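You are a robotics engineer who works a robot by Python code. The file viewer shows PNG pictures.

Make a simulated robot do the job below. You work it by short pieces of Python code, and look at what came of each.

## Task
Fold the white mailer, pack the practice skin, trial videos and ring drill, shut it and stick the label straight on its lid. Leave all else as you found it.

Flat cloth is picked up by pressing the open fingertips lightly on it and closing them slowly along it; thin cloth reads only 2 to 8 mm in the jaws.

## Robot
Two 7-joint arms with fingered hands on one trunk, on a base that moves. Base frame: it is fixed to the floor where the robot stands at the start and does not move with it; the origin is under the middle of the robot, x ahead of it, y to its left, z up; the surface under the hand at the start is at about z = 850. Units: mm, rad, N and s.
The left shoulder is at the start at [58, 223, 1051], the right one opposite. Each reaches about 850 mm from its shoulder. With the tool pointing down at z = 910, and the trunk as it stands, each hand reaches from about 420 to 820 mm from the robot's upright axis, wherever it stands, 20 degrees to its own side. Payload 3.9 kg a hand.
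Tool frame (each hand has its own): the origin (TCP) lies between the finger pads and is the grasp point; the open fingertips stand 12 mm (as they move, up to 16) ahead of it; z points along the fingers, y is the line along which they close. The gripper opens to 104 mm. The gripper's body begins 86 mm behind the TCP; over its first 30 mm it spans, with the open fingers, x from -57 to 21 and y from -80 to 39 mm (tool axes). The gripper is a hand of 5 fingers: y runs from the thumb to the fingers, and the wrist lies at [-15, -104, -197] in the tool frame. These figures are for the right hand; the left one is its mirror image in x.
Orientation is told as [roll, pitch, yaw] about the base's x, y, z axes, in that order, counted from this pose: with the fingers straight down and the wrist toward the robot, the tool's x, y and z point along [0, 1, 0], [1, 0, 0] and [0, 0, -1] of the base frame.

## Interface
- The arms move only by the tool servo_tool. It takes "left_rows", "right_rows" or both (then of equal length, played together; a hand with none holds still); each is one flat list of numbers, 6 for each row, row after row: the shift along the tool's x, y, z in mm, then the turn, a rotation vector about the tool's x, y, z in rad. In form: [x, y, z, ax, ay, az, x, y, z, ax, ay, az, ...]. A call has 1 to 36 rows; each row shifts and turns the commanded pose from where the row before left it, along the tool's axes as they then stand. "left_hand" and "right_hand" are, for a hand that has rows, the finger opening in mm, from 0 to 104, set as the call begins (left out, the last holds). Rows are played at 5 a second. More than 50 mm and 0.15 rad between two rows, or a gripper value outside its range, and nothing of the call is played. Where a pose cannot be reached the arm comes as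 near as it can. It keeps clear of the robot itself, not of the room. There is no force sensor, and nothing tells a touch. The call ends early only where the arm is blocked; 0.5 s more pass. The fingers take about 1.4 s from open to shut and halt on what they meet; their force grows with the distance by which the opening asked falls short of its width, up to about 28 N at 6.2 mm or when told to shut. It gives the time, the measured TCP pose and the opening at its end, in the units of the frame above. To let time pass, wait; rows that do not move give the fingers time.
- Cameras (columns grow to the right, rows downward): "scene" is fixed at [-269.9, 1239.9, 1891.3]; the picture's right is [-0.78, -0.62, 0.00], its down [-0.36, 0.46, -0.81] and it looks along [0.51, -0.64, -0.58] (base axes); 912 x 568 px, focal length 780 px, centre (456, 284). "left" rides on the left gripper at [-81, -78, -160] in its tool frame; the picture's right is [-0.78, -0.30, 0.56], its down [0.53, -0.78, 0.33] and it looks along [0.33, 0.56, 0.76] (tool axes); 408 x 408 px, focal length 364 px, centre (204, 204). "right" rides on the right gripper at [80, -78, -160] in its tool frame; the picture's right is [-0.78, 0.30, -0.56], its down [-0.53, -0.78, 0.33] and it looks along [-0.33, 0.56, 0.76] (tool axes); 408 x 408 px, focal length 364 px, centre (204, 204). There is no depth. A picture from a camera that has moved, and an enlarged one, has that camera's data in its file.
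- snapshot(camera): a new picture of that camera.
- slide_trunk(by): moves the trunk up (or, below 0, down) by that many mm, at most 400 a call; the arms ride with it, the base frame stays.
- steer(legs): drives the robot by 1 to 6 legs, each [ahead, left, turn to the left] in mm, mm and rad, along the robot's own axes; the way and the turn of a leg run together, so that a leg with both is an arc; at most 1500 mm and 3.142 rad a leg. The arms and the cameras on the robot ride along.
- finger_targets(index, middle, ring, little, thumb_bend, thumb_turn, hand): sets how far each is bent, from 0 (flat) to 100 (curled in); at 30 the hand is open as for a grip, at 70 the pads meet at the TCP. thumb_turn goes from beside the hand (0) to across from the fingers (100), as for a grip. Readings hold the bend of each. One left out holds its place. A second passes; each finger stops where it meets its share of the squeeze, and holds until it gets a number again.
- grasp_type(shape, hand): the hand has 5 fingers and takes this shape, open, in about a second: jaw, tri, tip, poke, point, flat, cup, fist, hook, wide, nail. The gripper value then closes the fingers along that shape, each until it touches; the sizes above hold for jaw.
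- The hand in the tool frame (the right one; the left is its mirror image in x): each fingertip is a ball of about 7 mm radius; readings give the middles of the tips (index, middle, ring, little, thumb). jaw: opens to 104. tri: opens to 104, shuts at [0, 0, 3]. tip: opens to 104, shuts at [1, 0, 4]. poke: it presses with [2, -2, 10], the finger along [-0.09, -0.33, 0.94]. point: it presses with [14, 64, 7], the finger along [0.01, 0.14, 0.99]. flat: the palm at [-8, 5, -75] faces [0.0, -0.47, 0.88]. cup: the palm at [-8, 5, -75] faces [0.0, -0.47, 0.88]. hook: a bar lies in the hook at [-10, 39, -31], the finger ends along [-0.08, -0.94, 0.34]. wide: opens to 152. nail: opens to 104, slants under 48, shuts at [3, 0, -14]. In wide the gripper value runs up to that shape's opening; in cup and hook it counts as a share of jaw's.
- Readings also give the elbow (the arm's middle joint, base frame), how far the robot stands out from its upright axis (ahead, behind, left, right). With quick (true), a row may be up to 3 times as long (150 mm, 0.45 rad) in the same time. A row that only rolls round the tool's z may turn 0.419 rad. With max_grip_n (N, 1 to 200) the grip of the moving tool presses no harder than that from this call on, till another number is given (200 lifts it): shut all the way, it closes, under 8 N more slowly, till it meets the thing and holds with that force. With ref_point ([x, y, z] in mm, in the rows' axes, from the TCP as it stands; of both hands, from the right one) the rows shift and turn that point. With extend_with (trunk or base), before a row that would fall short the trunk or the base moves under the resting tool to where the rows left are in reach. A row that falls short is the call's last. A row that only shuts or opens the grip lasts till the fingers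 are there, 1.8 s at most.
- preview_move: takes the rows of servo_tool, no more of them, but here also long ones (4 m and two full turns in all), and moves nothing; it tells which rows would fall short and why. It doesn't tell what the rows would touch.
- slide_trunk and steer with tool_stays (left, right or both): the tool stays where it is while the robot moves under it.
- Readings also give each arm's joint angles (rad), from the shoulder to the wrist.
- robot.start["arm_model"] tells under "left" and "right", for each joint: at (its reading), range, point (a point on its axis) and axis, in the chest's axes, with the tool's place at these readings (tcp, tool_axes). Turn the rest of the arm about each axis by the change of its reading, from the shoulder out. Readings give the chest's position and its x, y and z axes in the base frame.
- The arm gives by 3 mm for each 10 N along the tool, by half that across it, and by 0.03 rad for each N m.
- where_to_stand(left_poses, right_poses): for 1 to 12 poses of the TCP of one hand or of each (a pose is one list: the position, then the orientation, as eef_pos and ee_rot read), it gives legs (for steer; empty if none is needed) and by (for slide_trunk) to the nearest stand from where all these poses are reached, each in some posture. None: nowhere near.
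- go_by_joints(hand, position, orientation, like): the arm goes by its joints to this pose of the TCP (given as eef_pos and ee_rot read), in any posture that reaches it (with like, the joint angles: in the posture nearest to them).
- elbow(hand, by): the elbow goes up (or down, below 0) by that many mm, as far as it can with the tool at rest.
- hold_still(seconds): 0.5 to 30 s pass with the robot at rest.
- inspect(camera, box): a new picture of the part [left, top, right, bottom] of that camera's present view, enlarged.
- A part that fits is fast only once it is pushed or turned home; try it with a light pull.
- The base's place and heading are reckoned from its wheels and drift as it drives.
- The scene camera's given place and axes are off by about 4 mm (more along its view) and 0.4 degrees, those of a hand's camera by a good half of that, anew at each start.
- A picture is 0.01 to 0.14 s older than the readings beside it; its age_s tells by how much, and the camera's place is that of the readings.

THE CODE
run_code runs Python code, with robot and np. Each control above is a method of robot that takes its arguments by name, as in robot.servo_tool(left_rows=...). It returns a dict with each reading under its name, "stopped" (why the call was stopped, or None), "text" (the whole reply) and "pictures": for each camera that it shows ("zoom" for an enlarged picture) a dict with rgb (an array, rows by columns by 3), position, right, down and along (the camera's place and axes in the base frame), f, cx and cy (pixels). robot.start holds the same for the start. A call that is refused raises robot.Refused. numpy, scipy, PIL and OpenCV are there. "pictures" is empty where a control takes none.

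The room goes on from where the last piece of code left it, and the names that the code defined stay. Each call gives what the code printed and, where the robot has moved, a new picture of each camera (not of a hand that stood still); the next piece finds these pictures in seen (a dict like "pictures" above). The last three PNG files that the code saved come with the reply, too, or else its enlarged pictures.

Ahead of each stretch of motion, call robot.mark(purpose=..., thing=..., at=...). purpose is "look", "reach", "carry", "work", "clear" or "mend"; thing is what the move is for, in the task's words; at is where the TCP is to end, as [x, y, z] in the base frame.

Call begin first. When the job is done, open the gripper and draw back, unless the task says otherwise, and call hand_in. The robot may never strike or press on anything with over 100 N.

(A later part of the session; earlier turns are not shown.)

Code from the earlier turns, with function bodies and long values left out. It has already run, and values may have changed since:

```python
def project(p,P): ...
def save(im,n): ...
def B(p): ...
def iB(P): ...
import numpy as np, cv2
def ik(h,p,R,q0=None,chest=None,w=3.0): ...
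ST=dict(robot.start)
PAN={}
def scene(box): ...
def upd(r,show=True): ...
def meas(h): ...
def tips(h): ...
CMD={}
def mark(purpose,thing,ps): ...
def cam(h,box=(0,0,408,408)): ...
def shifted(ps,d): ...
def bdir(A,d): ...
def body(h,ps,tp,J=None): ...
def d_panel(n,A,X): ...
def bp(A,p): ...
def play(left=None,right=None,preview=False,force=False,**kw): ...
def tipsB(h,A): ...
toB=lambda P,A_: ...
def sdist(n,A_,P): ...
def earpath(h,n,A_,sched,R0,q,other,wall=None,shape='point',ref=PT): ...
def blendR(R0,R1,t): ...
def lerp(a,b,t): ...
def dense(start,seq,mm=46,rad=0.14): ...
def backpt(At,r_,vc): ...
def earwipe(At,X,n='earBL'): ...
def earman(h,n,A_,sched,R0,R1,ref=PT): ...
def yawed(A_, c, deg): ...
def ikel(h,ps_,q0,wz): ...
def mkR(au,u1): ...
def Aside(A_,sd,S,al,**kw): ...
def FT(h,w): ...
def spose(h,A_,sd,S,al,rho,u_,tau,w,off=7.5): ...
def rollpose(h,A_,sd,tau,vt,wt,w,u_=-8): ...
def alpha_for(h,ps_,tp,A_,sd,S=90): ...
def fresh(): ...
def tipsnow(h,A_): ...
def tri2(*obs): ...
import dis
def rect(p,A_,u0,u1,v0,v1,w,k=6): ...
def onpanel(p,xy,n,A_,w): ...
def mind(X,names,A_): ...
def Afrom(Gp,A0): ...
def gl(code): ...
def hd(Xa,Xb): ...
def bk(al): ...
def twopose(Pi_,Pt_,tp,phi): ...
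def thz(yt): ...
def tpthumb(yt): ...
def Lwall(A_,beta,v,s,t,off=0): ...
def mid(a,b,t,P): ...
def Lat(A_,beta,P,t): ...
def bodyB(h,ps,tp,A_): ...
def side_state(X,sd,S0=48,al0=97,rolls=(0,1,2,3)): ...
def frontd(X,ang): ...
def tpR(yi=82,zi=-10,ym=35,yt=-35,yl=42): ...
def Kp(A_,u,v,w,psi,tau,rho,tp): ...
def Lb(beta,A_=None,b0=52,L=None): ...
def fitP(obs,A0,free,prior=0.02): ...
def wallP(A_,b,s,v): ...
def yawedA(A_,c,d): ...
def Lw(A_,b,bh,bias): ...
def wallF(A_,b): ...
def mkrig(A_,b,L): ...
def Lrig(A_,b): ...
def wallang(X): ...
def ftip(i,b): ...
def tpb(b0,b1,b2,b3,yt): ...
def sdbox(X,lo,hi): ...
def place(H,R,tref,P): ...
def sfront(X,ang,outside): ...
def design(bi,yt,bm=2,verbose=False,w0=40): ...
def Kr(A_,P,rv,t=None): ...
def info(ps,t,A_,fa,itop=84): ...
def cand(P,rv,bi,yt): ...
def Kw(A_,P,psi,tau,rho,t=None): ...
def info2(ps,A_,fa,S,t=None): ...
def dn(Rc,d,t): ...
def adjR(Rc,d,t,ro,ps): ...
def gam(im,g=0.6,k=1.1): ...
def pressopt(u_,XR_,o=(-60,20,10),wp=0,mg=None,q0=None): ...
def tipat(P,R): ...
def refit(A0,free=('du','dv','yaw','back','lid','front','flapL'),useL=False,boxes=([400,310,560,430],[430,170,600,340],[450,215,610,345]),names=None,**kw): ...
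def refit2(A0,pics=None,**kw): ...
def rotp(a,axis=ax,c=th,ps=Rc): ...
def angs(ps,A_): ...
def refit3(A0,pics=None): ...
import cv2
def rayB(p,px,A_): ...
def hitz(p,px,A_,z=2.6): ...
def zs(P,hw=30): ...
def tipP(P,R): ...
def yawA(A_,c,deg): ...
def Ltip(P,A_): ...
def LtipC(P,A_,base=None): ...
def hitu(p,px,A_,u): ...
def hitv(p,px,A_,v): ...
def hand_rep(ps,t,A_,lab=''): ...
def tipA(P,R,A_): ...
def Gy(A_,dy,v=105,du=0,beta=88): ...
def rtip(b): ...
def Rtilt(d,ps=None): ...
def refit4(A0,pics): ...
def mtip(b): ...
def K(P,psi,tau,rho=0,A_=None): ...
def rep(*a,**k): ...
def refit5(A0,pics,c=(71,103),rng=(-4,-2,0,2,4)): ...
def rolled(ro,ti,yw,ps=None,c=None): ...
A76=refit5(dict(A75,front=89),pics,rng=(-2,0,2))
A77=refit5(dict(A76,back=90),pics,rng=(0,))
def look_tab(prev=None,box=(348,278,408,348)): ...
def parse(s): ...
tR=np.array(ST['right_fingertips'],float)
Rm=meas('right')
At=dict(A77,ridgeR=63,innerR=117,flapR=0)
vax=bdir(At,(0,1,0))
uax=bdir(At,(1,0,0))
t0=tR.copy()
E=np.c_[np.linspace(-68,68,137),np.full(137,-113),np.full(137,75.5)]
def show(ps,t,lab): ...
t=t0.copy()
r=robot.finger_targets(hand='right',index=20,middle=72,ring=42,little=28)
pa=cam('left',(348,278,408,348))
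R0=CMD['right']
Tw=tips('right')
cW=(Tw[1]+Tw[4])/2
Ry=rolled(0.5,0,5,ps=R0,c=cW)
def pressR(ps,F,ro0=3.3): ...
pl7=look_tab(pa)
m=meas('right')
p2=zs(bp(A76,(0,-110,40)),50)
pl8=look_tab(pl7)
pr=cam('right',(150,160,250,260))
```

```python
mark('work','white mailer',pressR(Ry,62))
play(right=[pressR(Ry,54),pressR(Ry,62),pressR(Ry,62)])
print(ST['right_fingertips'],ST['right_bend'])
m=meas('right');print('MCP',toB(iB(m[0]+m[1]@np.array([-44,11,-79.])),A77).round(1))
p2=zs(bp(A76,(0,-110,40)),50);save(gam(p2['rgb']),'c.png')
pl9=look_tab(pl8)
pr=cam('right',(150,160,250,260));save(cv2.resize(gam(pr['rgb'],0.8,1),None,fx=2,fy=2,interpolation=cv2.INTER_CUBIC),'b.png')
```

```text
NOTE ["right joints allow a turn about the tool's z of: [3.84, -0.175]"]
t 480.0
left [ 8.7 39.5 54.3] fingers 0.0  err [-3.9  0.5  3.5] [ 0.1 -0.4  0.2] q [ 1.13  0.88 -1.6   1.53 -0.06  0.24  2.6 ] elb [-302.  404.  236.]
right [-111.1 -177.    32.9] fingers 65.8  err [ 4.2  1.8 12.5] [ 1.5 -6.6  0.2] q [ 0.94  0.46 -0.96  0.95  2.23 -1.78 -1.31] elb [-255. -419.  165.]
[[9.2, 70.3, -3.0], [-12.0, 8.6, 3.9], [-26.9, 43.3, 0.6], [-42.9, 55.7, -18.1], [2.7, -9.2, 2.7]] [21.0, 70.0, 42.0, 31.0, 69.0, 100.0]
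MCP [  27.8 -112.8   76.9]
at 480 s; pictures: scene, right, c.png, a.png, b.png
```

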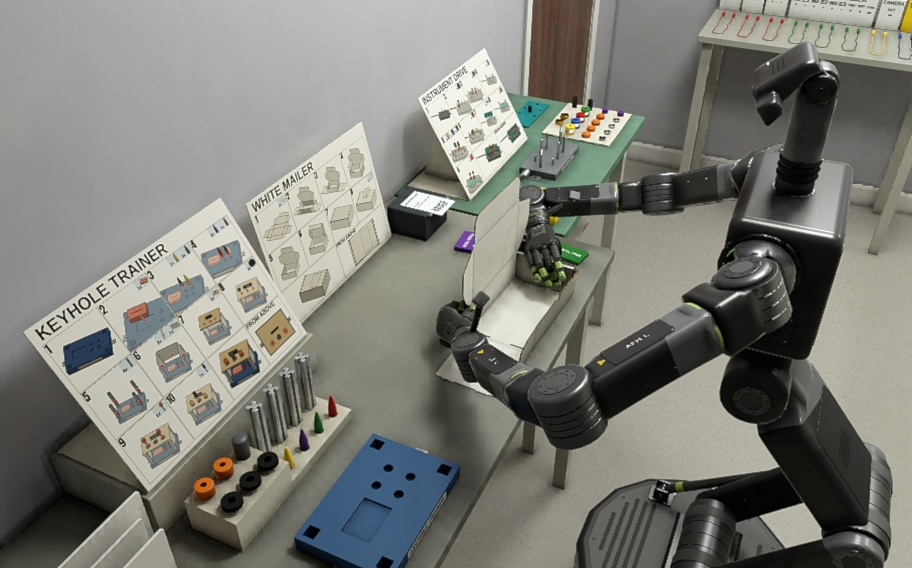

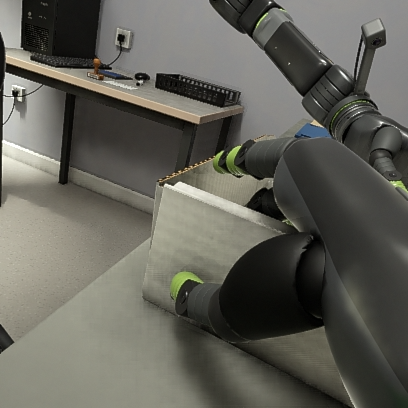

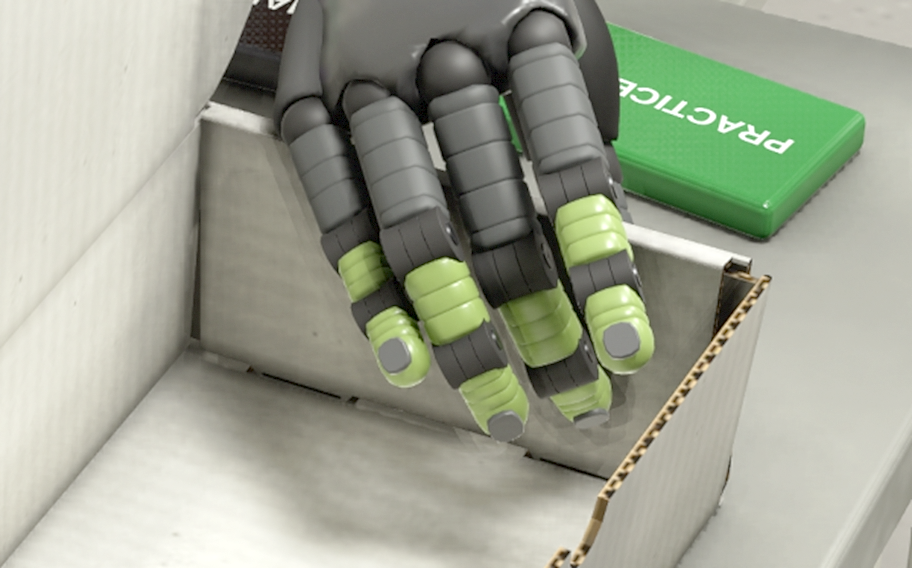

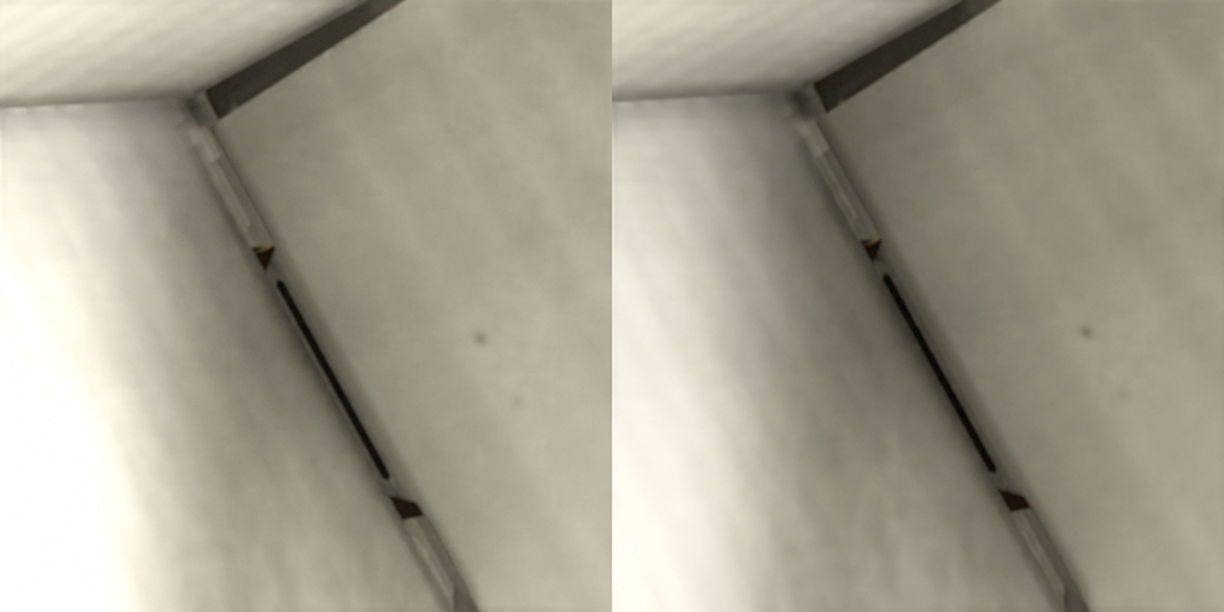

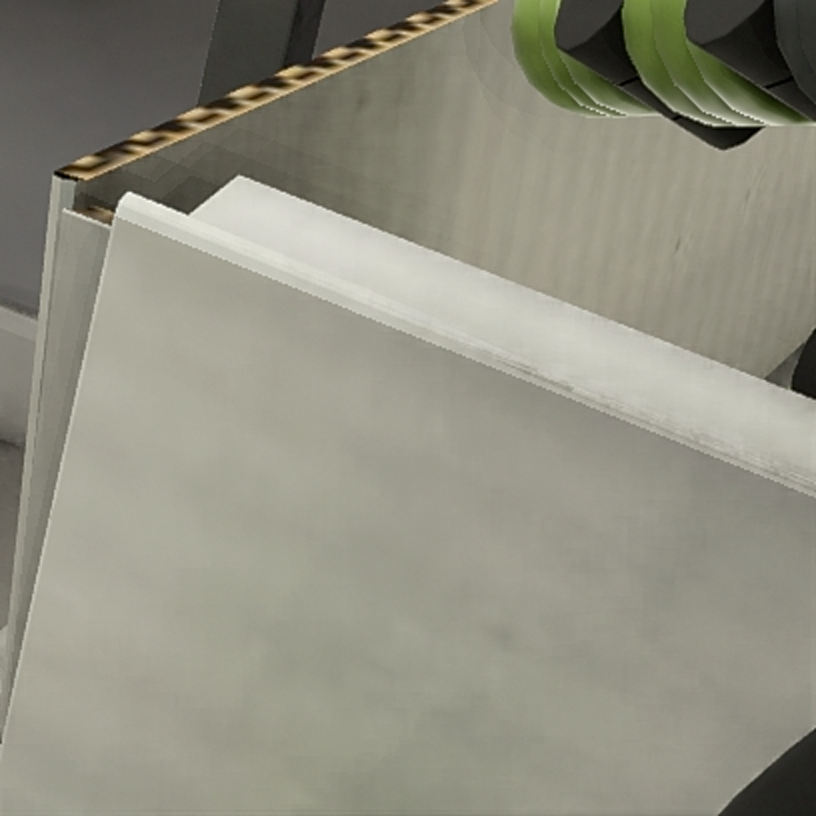

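```python
import inspect as _insp
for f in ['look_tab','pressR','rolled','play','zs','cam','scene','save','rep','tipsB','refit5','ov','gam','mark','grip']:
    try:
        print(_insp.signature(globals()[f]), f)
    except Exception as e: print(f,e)
p1=scene([405,160,585,420])
save(p1['rgb'],'a.png') if False else None
from PIL import Image
Image.fromarray(p1['rgb']).save('a.png')
p2=cam('right',[0,0,408,408])
Image.fromarray(p2['rgb']).save('b.png')
p3=cam('left',[0,0,408,408])
Image.fromarray(p3['rgb']).save('c.png')
print(A77)
```

```text
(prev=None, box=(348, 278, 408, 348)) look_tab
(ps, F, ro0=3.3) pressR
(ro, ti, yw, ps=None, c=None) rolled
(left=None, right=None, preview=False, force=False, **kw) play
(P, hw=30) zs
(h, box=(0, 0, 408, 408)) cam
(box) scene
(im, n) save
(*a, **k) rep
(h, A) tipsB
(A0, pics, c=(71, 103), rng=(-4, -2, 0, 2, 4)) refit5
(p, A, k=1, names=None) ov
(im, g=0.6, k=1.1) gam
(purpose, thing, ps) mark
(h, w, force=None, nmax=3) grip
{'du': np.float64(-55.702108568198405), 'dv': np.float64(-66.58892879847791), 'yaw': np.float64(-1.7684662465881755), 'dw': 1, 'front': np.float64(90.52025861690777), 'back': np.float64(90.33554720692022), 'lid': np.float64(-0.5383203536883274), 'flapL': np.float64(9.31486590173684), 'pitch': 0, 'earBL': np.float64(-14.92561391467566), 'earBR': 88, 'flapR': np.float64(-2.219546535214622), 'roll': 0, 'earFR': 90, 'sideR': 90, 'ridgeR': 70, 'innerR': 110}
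at 480 s; pictures: a.png, b.png, c.png
```

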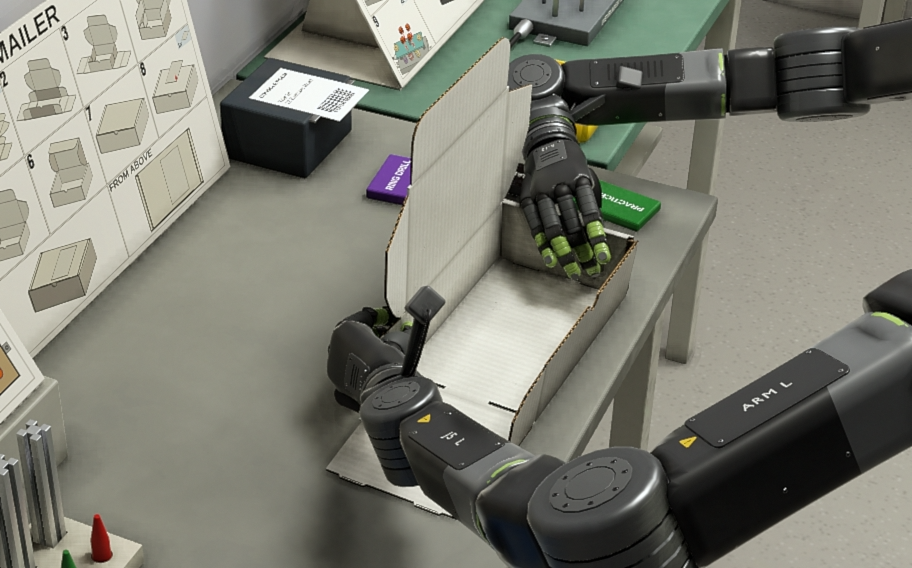

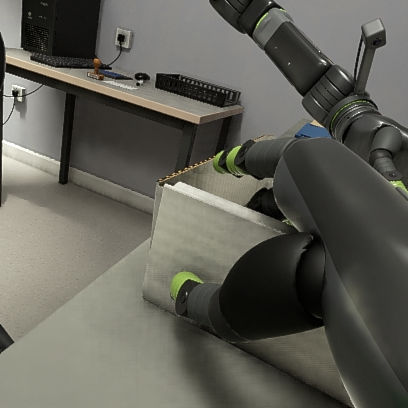

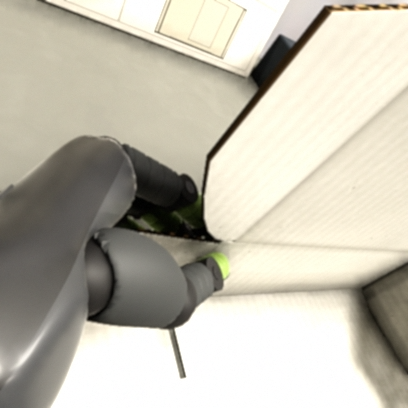

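```python
prev=look_tab()
mark('work','white mailer: right inner wall',Ry)
r=play(right=[pressR(Ry,30),pressR(Ry,0),Ry])
print(meas('right'))
print(tipsB('right',A77))
cur=look_tab(prev)
p=zs(bp(A77,(0,-110,40)),50); save(p['rgb'],'b.png')
p=cam('right',(130,150,270,290)); save(p['rgb'],'c.png')
```

```text
NOTE ["right joints allow a turn about the tool's z of: [4.538, -0.524]"]
t 481.1
left [12.4 39.5 54.9] fingers 0.0  err [-0.2  0.5  4.1] [-0.1 -0.2  0.2] q [ 1.14  0.89 -1.6   1.54 -0.06  0.24  2.6 ] elb [-301.  401.  239.]
right [-114.1 -176.3   34. ] fingers 64.9  err [ 1.2  2.4 -0.1] [0.1 0.1 0.2] q [ 0.91  0.52 -0.94  1.1   2.19 -1.7  -1.29] elb [-263. -437.  162.]
(array([418. , -23.2, 884. ]), array([[-0.73440782, -0.35073534, -0.58105927],
       [-0.5689277 ,  0.78496443,  0.24525929],
       [ 0.37008976,  0.51070105, -0.77602706]]))
[[-75, -56, 76], [-49, -99, 32], [-42, -64, 46], [-20, -52, 62], [-58, -119, 30]]
at 481 s; pictures: scene, right, a.png, b.png, c.png
```

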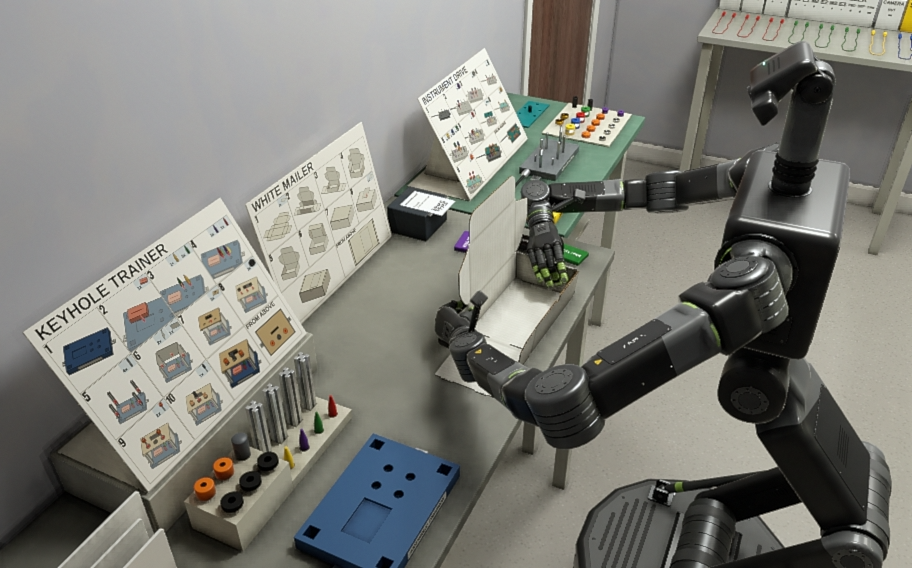

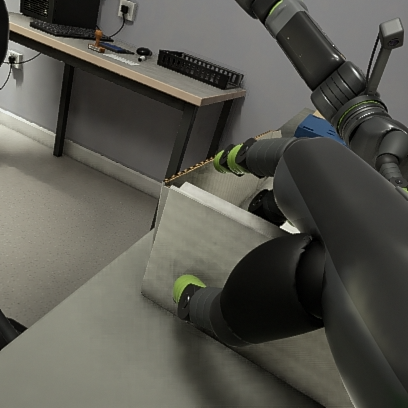

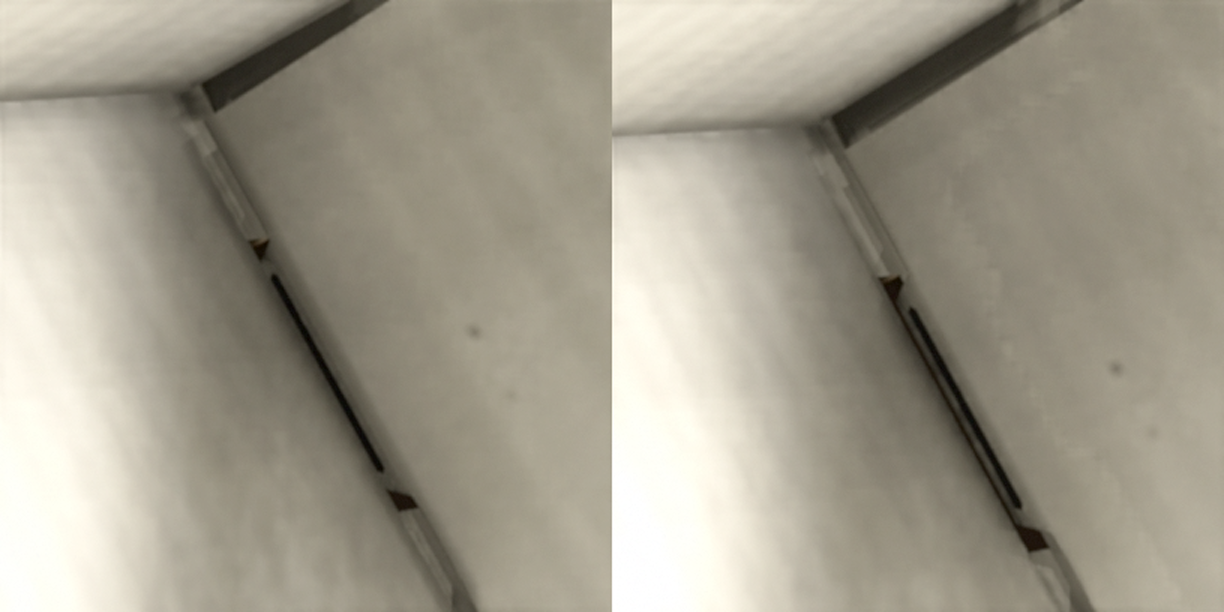

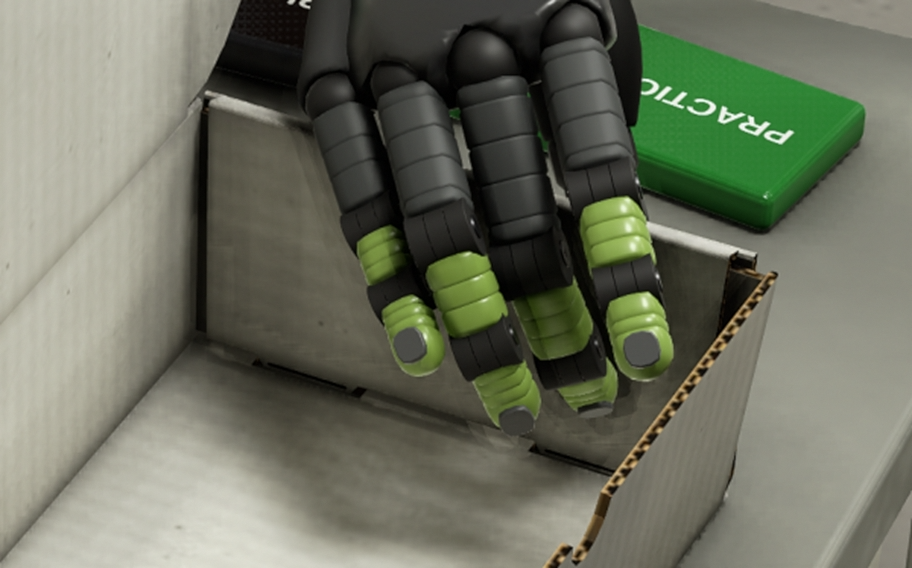

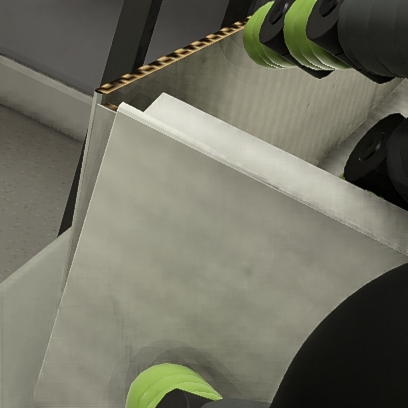

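```python
prev=look_tab()
r=robot.finger_targets(middle=66,hand='right'); upd(r)
print(tipsB('right',A77))
cur=look_tab(prev)
p=zs(bp(A77,(0,-110,40)),50); save(p['rgb'],'b.png')
p=cam('right',(130,150,270,290)); save(p['rgb'],'c.png')
```

```text
t 482.2
left [11.9 39.4 54.8] fingers 0.0  err [-0.6  0.4  4. ] [-0.1 -0.2  0.1] q [ 1.13  0.89 -1.6   1.54 -0.06  0.24  2.6 ] elb [-301.  401.  239.]
right [-114.  -175.8   34.4] fingers 54.1  err [1.3 2.9 0.3] [0.2 0.3 0.2] q [ 0.91  0.52 -0.94  1.1   2.19 -1.7  -1.29] elb [-263. -437.  162.]
[[-75, -56, 77], [-49, -89, 36], [-42, -63, 46], [-20, -52, 62], [-63, -114, 41]]
at 482 s; pictures: scene, right, a.png, b.png, c.png
```

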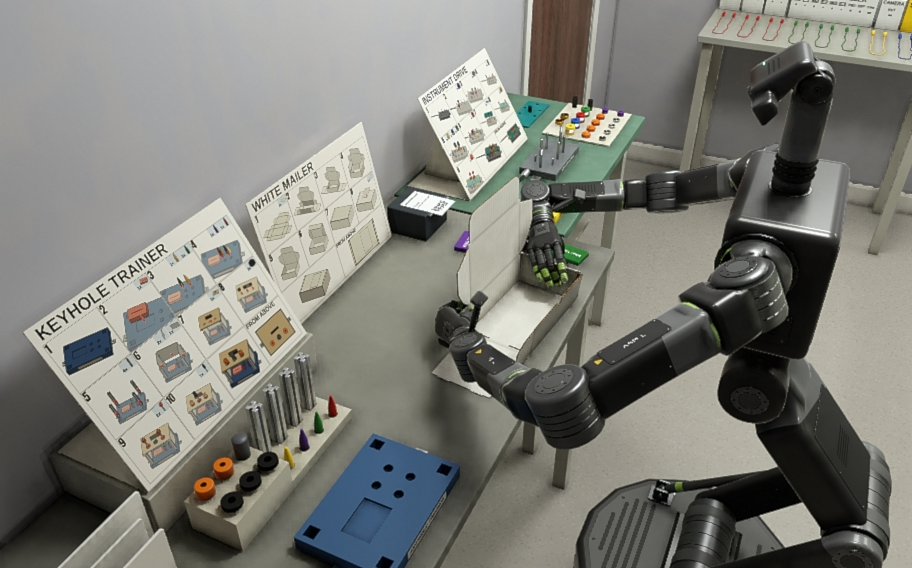

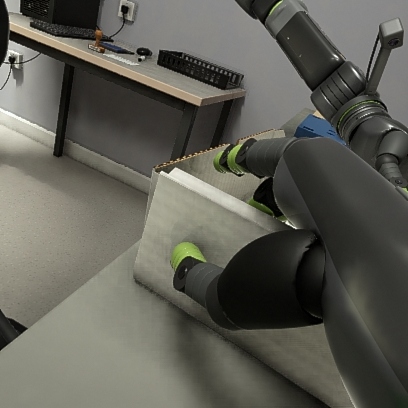

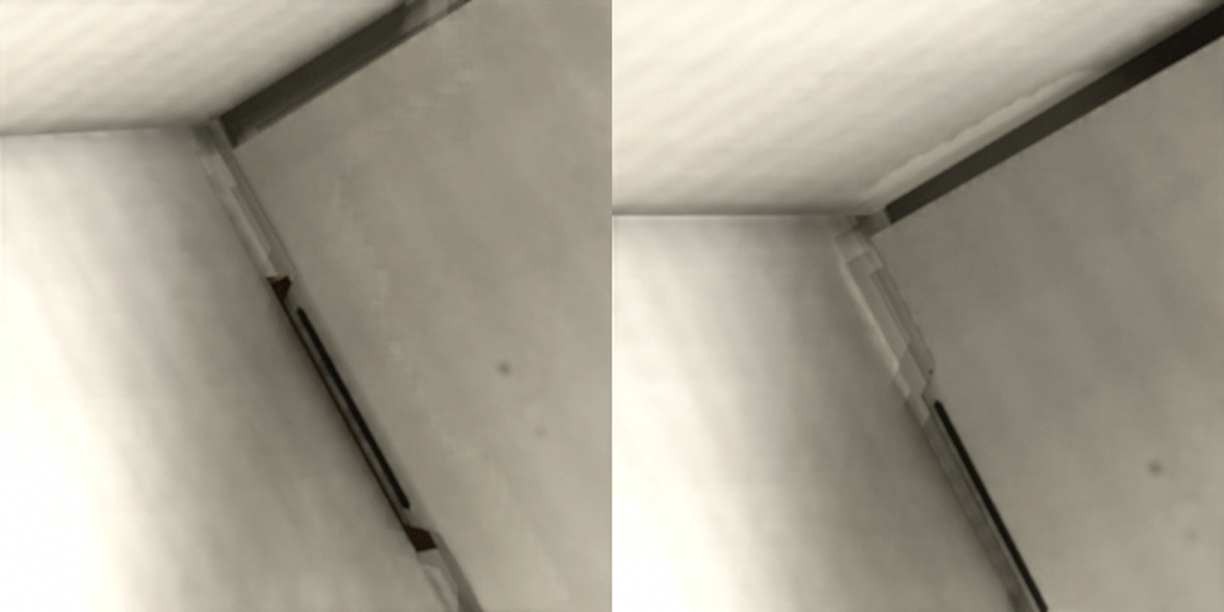

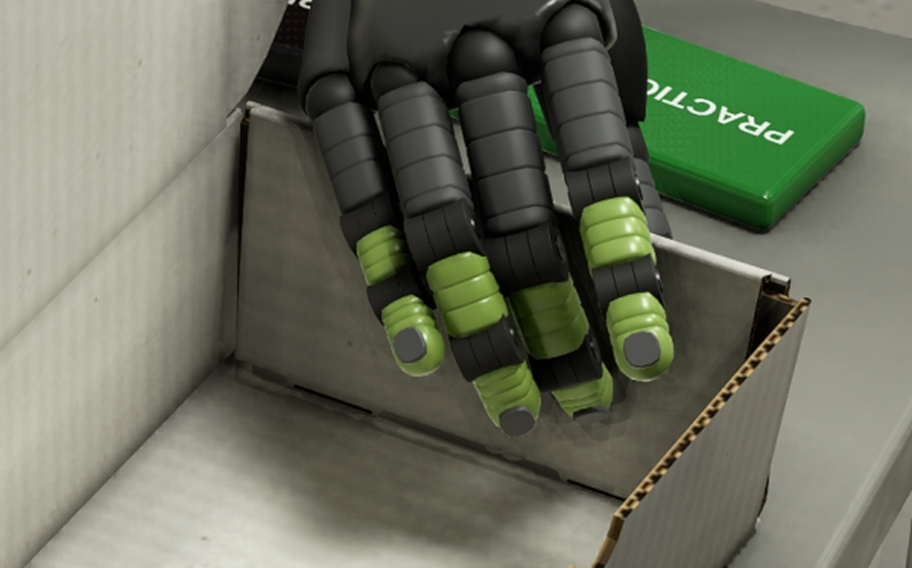

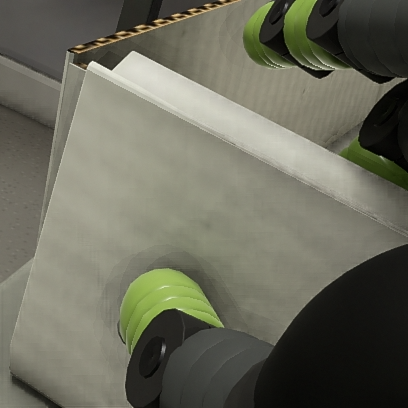

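```python
for k in ['earFR','earBR','innerR','ridgeR','sideR','front']:
    print(k, PAN.get(k))
pics=[scene([405,160,585,330]),scene([470,240,600,345]),scene([400,300,530,420])]
A78=refit5(A77,pics,(71,103),(-4,-2,0,2,4))
print({k:round(float(v),1) for k,v in A78.items()})
pl=cam('left',(0,0,408,408))
Image.fromarray(pl['rgb']).save('a.png')
x=project(pl,B(bp(A78,(37,109.7,1))))
print(x)
x=np.array(x).ravel()
p=cam('left',(int(x[0])-34,min(int(x[1])-34,340),int(x[0])+34,min(int(x[1])+34,408)))
save(p['rgb'],'b.png')
p=zs(bp(A78,(0,262,1)),30); save(p['rgb'],'c.png')
```

```text
earFR ('front', array([[ -75. , -111.5,    1.6],
       [ -75. , -176. ,    1.6],
       [ -79. , -180. ,    1.6],
       [-124.5, -180. ,    1.6],
       [-137.5, -155. ,    1.6],
       [-140. , -111.5,    1.6]]), array([   0. , -111.5,    0.8]), array([-1.,  0.,  0.]))
earBR ('back', array([[  75. , -111.5,    1.6],
       [  75. , -176. ,    1.6],
       [  79. , -180. ,    1.6],
       [ 124.5, -180. ,    1.6],
       [ 137.5, -155. ,    1.6],
       [ 140. , -111.5,    1.6]]), array([   0. , -111.5,    0.8]), array([-1.,  0.,  0.]))
innerR ('ridgeR', array([[ -68.5, -193. ,    1.6],
       [ -65.5, -262.5,    1.6],
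       [ -51. , -262.5,    1.6],
       [ -49. , -266. ,    1.6],
       [ -26. , -266. ,    1.6],
       [ -24. , -262.5,    1.6],
       [  24. , -262.5,    1.6],
       [  26. , -266. ,    1.6],
       [  49. , -266. ,    1.6],
       [  51. , -262.5,    1.6],
       [  65.5, -262.5,    1.6],
       [  68.5, -193. ,    1.6]]), array([   0. , -193. ,    0.8]), array([-1.,  0.,  0.]))
ridgeR ('sideR', array([[ -68.5, -187. ,    1.6],
       [ -68.5, -193. ,    1.6],
       [  68.5, -193. ,    1.6],
       [  68.5, -187. ,    1.6]]), array([   0. , -187. ,    0.8]), array([-1.,  0.,  0.]))
sideR ('bottom', array([[ -72.5, -116. ,    1.6],
       [ -72.5, -187. ,    1.6],
       [  72.5, -187. ,    1.6],
       [  72.5, -116. ,    1.6]]), array([   0. , -116. ,    0.8]), array([-1.,  0.,  0.]))
front ('bottom', array([[ -71.5, -113. ,    1.6],
       [ -71.5,  113. ,    1.6],
       [-143. ,  113. ,    1.6],
       [-143. ,   10. ,    1.6],
       [-136. ,    7. ,    1.6],
       [-133. ,    0. ,    1.6],
       [-136. ,   -7. ,    1.6],
       [-143. ,  -10. ,    1.6],
       [-143. , -113. ,    1.6]]), array([-71.5,   0. ,   0.8]), array([0., 1., 0.]))
{'du': -64.2, 'dv': -58.8, 'yaw': -6.5, 'back': 89.1, 'lid': -0.7, 'front': 82.7, 'flapL': 8.6} n 422 inl 378 med 0.26
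{'du': -64.2, 'dv': -58.8, 'yaw': -6.5, 'dw': 1.0, 'front': 82.7, 'back': 89.1, 'lid': -0.7, 'flapL': 8.6, 'pitch': 0.0, 'earBL': -14.9, 'earBR': 88.0, 'flapR': -2.2, 'roll': 0.0, 'earFR': 90.0, 'sideR': 90.0, 'ridgeR': 70.0, 'innerR': 110.0}
[[168.51166137 358.74632068]]
at 482 s; pictures: a.png, b.png, c.png
```

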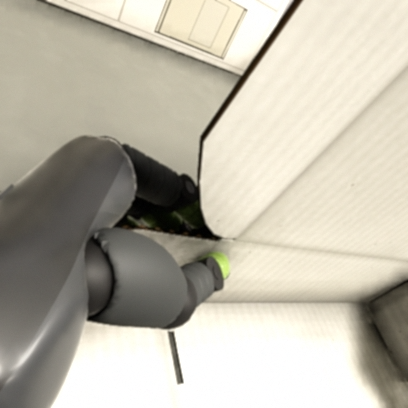

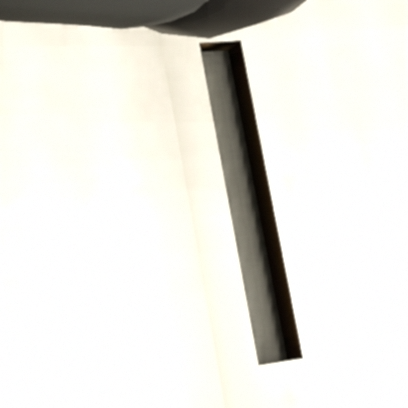

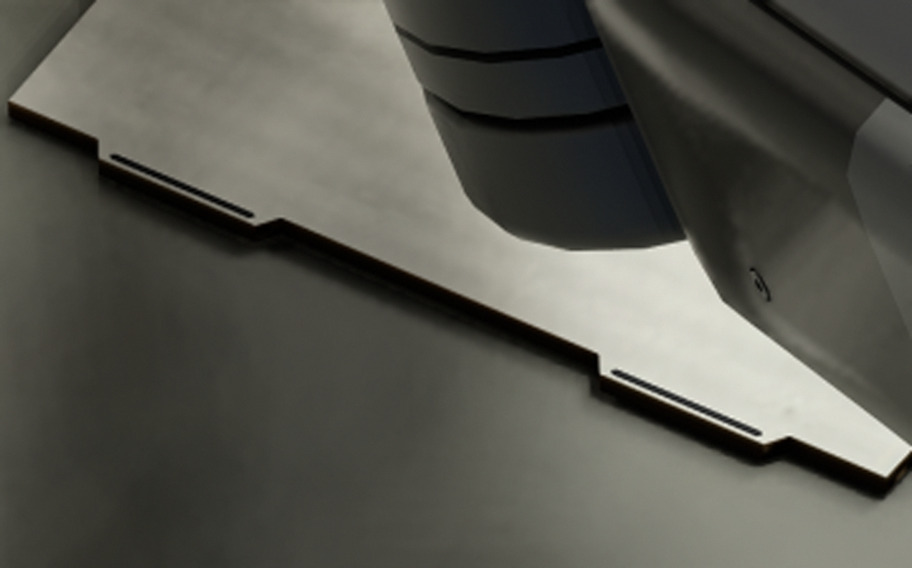

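```python
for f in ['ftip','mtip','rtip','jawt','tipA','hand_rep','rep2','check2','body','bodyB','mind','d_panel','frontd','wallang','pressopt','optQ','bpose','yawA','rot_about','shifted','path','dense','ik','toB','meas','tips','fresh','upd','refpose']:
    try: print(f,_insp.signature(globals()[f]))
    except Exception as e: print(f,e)
print(tipsB('right',A78), tipsB('left',A78))
print(np.round(tips('right'),1))
for b in (10,20,25,30,35,40,50,60,66,72):
    print(b,np.round(ftip(b),1),np.round(mtip(b),1))
print(Ry, CMD['right'])
import dis
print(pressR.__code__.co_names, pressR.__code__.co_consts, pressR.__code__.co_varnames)
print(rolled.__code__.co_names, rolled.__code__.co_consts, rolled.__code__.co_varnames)
print(vax,uax)
print({k:v for k,v in ST.items() if k not in ('pictures','text')} if isinstance(ST,dict) else ST)
Image.fromarray(pl['rgb']).resize((100,100)).save('a.png')
```

```text
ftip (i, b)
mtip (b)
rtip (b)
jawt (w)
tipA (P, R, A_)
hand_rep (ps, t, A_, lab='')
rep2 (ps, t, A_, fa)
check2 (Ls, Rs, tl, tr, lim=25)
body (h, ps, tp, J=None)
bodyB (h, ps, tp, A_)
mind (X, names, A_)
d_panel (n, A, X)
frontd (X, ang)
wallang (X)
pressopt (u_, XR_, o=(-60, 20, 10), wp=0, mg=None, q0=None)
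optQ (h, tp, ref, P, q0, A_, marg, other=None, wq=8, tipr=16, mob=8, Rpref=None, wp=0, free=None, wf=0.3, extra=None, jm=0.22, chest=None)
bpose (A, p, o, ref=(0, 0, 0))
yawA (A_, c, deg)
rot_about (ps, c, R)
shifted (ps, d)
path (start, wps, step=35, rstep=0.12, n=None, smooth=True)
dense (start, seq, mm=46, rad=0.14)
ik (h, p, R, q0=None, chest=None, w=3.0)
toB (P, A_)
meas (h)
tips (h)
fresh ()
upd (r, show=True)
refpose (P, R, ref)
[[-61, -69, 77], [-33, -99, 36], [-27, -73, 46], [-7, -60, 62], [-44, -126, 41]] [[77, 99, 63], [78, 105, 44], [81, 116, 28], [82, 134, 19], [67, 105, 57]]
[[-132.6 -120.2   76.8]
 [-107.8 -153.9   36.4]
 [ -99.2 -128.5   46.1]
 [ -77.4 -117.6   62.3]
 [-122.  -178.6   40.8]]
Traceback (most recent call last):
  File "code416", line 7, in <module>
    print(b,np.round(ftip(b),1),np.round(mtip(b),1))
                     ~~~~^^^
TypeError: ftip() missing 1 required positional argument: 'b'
at 482 s; pictures: none, as the robot has not moved
```

```python
for b in (0,10,20,25,30,35,40,50,60,66,72):
    print(b,np.round(ftip(0,b),1),np.round(mtip(b),1))
print(Ry, CMD['right'])
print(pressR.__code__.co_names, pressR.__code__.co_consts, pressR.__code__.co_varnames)
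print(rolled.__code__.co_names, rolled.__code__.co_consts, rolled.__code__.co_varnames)
print(vax,uax)
print({k:v for k,v in ST.items() if k not in ('pictures','text')} if isinstance(ST,dict) else ST)
print(dis.dis(pressR) if 'dis' in globals() else '')
Image.fromarray(pl['rgb']).resize((100,100)).save('a.png')
```

```text
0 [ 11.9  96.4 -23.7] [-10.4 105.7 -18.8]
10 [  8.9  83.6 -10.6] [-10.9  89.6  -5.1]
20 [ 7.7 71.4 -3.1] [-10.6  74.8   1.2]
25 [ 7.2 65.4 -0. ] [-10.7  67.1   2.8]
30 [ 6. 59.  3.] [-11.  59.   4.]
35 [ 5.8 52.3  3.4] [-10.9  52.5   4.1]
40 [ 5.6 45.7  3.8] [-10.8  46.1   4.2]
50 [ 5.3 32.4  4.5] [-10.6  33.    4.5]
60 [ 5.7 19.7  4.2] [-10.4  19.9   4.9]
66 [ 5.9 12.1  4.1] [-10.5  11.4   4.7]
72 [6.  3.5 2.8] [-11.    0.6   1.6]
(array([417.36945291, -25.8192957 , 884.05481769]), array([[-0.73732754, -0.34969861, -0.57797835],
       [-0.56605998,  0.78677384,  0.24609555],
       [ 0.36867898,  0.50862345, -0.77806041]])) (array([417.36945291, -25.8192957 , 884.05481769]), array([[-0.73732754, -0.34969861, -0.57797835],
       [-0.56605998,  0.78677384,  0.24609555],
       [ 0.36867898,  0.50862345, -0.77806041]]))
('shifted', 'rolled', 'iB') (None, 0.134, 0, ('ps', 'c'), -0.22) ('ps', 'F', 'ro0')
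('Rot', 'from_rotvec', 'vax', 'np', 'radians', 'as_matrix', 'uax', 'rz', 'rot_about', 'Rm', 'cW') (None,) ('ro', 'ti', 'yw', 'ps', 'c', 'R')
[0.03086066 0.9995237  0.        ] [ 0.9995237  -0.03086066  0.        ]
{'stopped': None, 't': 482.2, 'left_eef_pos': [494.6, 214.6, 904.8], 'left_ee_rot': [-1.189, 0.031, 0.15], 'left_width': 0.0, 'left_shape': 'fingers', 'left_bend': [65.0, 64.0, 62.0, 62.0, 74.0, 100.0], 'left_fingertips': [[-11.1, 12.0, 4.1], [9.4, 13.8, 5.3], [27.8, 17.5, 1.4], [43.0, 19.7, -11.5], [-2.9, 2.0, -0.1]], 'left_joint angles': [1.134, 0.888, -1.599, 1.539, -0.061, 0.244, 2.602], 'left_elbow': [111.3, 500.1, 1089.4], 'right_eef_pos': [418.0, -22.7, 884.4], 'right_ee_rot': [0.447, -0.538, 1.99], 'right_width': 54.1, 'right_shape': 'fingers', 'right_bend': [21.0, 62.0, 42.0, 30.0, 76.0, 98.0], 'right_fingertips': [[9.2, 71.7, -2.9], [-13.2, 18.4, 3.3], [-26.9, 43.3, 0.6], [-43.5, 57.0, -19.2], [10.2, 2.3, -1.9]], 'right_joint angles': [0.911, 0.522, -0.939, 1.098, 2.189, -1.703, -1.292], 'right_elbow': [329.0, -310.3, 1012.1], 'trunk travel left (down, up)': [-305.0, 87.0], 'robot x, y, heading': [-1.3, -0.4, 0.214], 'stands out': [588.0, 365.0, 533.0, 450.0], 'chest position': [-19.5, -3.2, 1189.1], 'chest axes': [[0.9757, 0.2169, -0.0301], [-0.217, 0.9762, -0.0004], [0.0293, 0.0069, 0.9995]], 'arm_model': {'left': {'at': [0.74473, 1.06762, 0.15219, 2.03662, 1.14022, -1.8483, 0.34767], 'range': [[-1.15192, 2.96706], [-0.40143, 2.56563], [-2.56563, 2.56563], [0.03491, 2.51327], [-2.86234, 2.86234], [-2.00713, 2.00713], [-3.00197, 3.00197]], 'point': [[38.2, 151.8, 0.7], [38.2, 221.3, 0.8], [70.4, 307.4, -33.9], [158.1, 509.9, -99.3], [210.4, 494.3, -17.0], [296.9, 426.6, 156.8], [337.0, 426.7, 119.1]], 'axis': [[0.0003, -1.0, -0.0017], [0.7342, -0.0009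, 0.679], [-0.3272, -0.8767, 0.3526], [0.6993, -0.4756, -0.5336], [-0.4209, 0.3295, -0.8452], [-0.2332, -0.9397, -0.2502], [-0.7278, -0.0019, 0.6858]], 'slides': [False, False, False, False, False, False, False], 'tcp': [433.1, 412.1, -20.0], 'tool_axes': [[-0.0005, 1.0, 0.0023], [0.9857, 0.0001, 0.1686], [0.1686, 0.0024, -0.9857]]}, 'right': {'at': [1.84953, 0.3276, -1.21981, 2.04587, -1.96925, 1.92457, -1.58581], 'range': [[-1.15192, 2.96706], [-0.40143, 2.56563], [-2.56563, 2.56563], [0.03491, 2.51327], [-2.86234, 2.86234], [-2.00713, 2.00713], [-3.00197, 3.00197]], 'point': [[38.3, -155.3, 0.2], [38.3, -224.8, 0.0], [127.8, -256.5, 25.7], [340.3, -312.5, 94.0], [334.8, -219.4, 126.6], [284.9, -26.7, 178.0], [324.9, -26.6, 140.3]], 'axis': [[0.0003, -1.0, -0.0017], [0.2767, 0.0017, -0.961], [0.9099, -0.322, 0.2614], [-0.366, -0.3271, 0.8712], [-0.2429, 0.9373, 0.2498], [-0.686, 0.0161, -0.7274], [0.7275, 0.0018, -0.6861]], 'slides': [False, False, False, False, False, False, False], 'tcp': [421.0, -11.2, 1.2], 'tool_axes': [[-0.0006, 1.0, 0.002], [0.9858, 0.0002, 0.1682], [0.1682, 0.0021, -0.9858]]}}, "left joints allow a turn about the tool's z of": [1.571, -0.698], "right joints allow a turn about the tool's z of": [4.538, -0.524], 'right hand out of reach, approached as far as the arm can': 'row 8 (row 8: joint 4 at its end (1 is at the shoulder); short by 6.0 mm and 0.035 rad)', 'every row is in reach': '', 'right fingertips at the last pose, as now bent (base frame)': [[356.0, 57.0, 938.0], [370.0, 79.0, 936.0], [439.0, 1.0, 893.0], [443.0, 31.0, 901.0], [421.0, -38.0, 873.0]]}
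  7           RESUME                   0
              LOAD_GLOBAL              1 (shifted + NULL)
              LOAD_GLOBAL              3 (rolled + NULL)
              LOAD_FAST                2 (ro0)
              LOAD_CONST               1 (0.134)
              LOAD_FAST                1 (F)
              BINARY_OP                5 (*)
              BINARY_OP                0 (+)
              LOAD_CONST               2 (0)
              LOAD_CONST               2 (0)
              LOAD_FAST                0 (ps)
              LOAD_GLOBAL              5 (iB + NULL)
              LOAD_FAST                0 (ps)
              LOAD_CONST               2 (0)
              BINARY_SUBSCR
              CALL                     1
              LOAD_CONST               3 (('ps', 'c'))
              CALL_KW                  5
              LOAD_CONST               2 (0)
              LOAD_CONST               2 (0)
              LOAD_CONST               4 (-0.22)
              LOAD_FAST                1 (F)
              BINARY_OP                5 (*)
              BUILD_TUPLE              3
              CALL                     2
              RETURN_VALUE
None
at 482 s; pictures: a.png
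```

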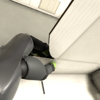

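```python
mark('work','white mailer: right inner wall',Ry)
r=robot.finger_targets(middle=72,hand='right'); upd(r)
print(ST['right_bend'],ST['right_fingertips'])
pics=[scene([405,160,585,330]),scene([470,240,600,345]),scene([400,300,530,420])]
A79=refit5(A78,pics,(71,103),(-4,-2,0,2,4))
print(tipsB('right',A79), tipsB('left',A79))
ps=meas('right')
print('knuckle',toB(iB(ps[0]+ps[1]@np.array([-44,11,-79.])),A79))
cur=look_tab()
p=zs(bp(A79,(0,-110,40)),50); save(p['rgb'],'b.png')
p=cam('right',(130,150,270,290)); save(p['rgb'],'c.png')
```

```text
t 483.4
left [11.9 39.3 54.8] fingers 0.0  err [-0.6  0.3  4. ] [-0.1 -0.2  0.1] q [ 1.13  0.89 -1.6   1.54 -0.06  0.24  2.6 ] elb [-301.  401.  239.]
right [-114.4 -174.7   34.7] fingers 66.0  err [0.9 4.  0.6] [0.2 0.3 0.2] q [ 0.91  0.52 -0.94  1.1   2.19 -1.7  -1.29] elb [-263. -437.  162.]
[21.0, 63.0, 42.0, 30.0, 67.0, 100.0] [[9.2, 71.7, -2.9], [-10.8, 16.0, 3.8], [-26.9, 43.3, 0.6], [-43.5, 57.0, -19.2], [0.2, -8.9, 1.2]]
{'du': -64.5, 'dv': -58.9, 'yaw': -6.5, 'back': 88.6, 'lid': -0.0, 'front': 82.5, 'flapL': 9.2} n 449 inl 386 med 0.26
[[-61, -68, 77], [-34, -101, 36], [-27, -72, 46], [-7, -59, 63], [-35, -128, 29]] [[77, 99, 63], [78, 105, 44], [81, 116, 28], [82, 134, 19], [67, 105, 57]]
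knuckle [  39.06073237 -114.26107632   85.17852318]
at 483 s; pictures: scene, right, a.png, b.png, c.png
```

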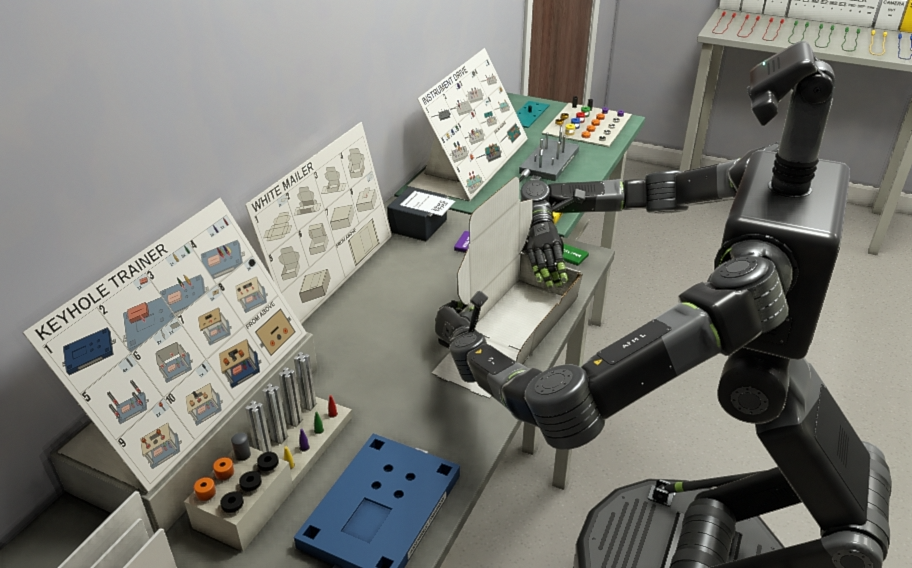

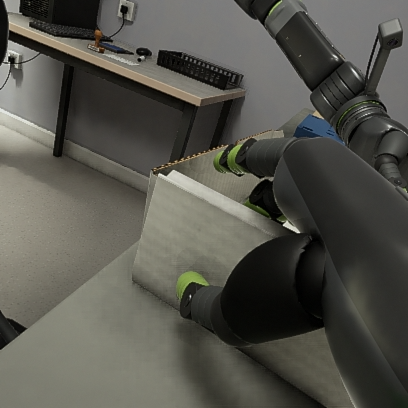

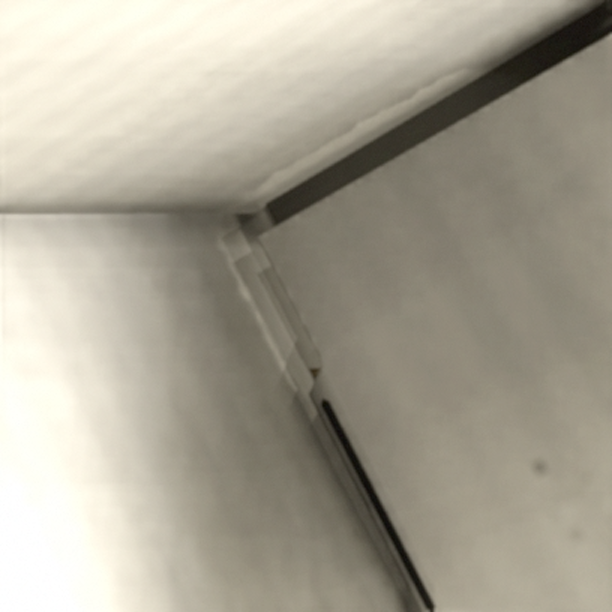

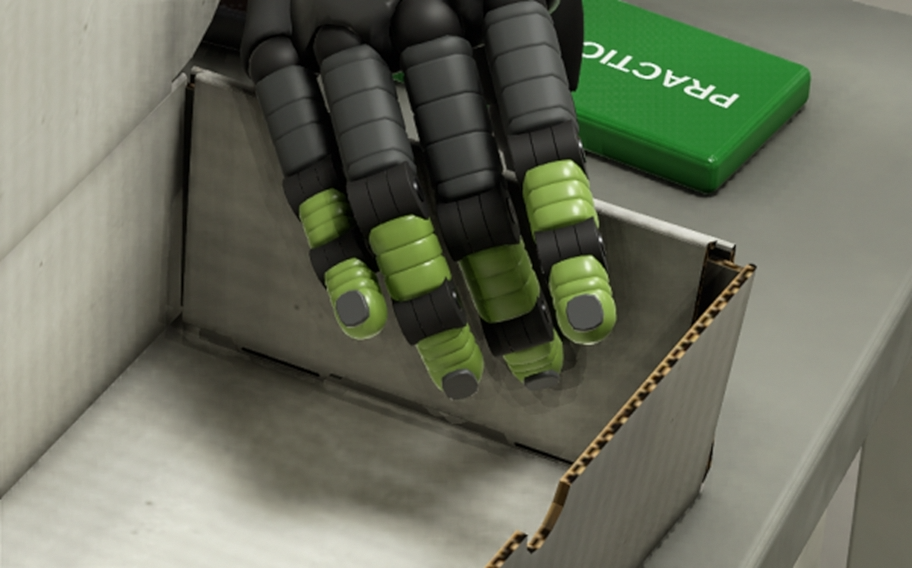

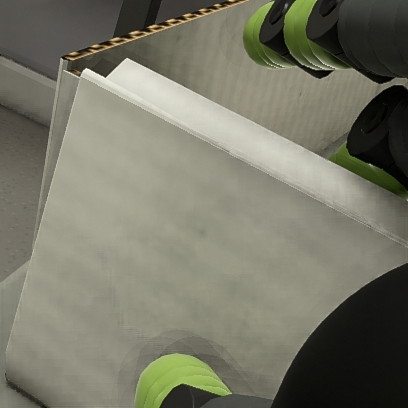

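```python
Ry2=shifted(Ry,bdir(A79,(0,3.5,0.5)))
prev=look_tab(box=(348,290,408,360))
r=play(right=[Ry2],max_grip_n=18)
r=robot.finger_targets(middle=72,thumb_bend=70,hand='right'); upd(r)
print(ST['right_bend'],ST['right_fingertips'])
print(tipsB('right',A79))
cur=look_tab(prev,box=(348,290,408,360))
p=zs(bp(A79,(0,-110,40)),50); save(p['rgb'],'b.png')
p=cam('right',(130,150,270,290)); save(p['rgb'],'c.png')
```

```text
NOTE ["right joints allow a turn about the tool's z of: [4.538, -0.524]"]
t 484.1
left [11.9 39.2 54.8] fingers 0.0  err [-0.6  0.2  4. ] [-0.1 -0.2  0.1] q [ 1.13  0.89 -1.6   1.54 -0.06  0.24  2.6 ] elb [-301.  401.  239.]
right [-114.3 -173.7   34.3] fingers 67.3  err [ 0.6  1.5 -0.3] [0.2 0.4 0.1] q [ 0.91  0.52 -0.94  1.1   2.19 -1.7  -1.29] elb [-262. -432.  160.]
t 485.2
left [11.9 39.2 54.8] fingers 0.0  err [-0.6  0.2  4. ] [-0.1 -0.2  0.1] q [ 1.13  0.89 -1.6   1.54 -0.06  0.24  2.6 ] elb [-301.  402.  242.]
right [-114.7 -174.    34.3] fingers 64.5  err [ 0.3  1.2 -0.3] [0.2 0.4 0.2] q [ 0.91  0.52 -0.94  1.1   2.19 -1.7  -1.29] elb [-263. -434.  162.]
[21.0, 67.0, 42.0, 30.0, 70.0, 100.0] [[9.2, 71.7, -2.9], [-11.2, 11.1, 3.5], [-26.9, 43.3, 0.6], [-43.5, 57.0, -19.2], [-0.1, -7.6, 2.1]]
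[[-62, -67, 77], [-33, -104, 33], [-28, -71, 46], [-7, -58, 62], [-36, -126, 29]]
at 485 s; pictures: scene, a.png, b.png, c.png
```

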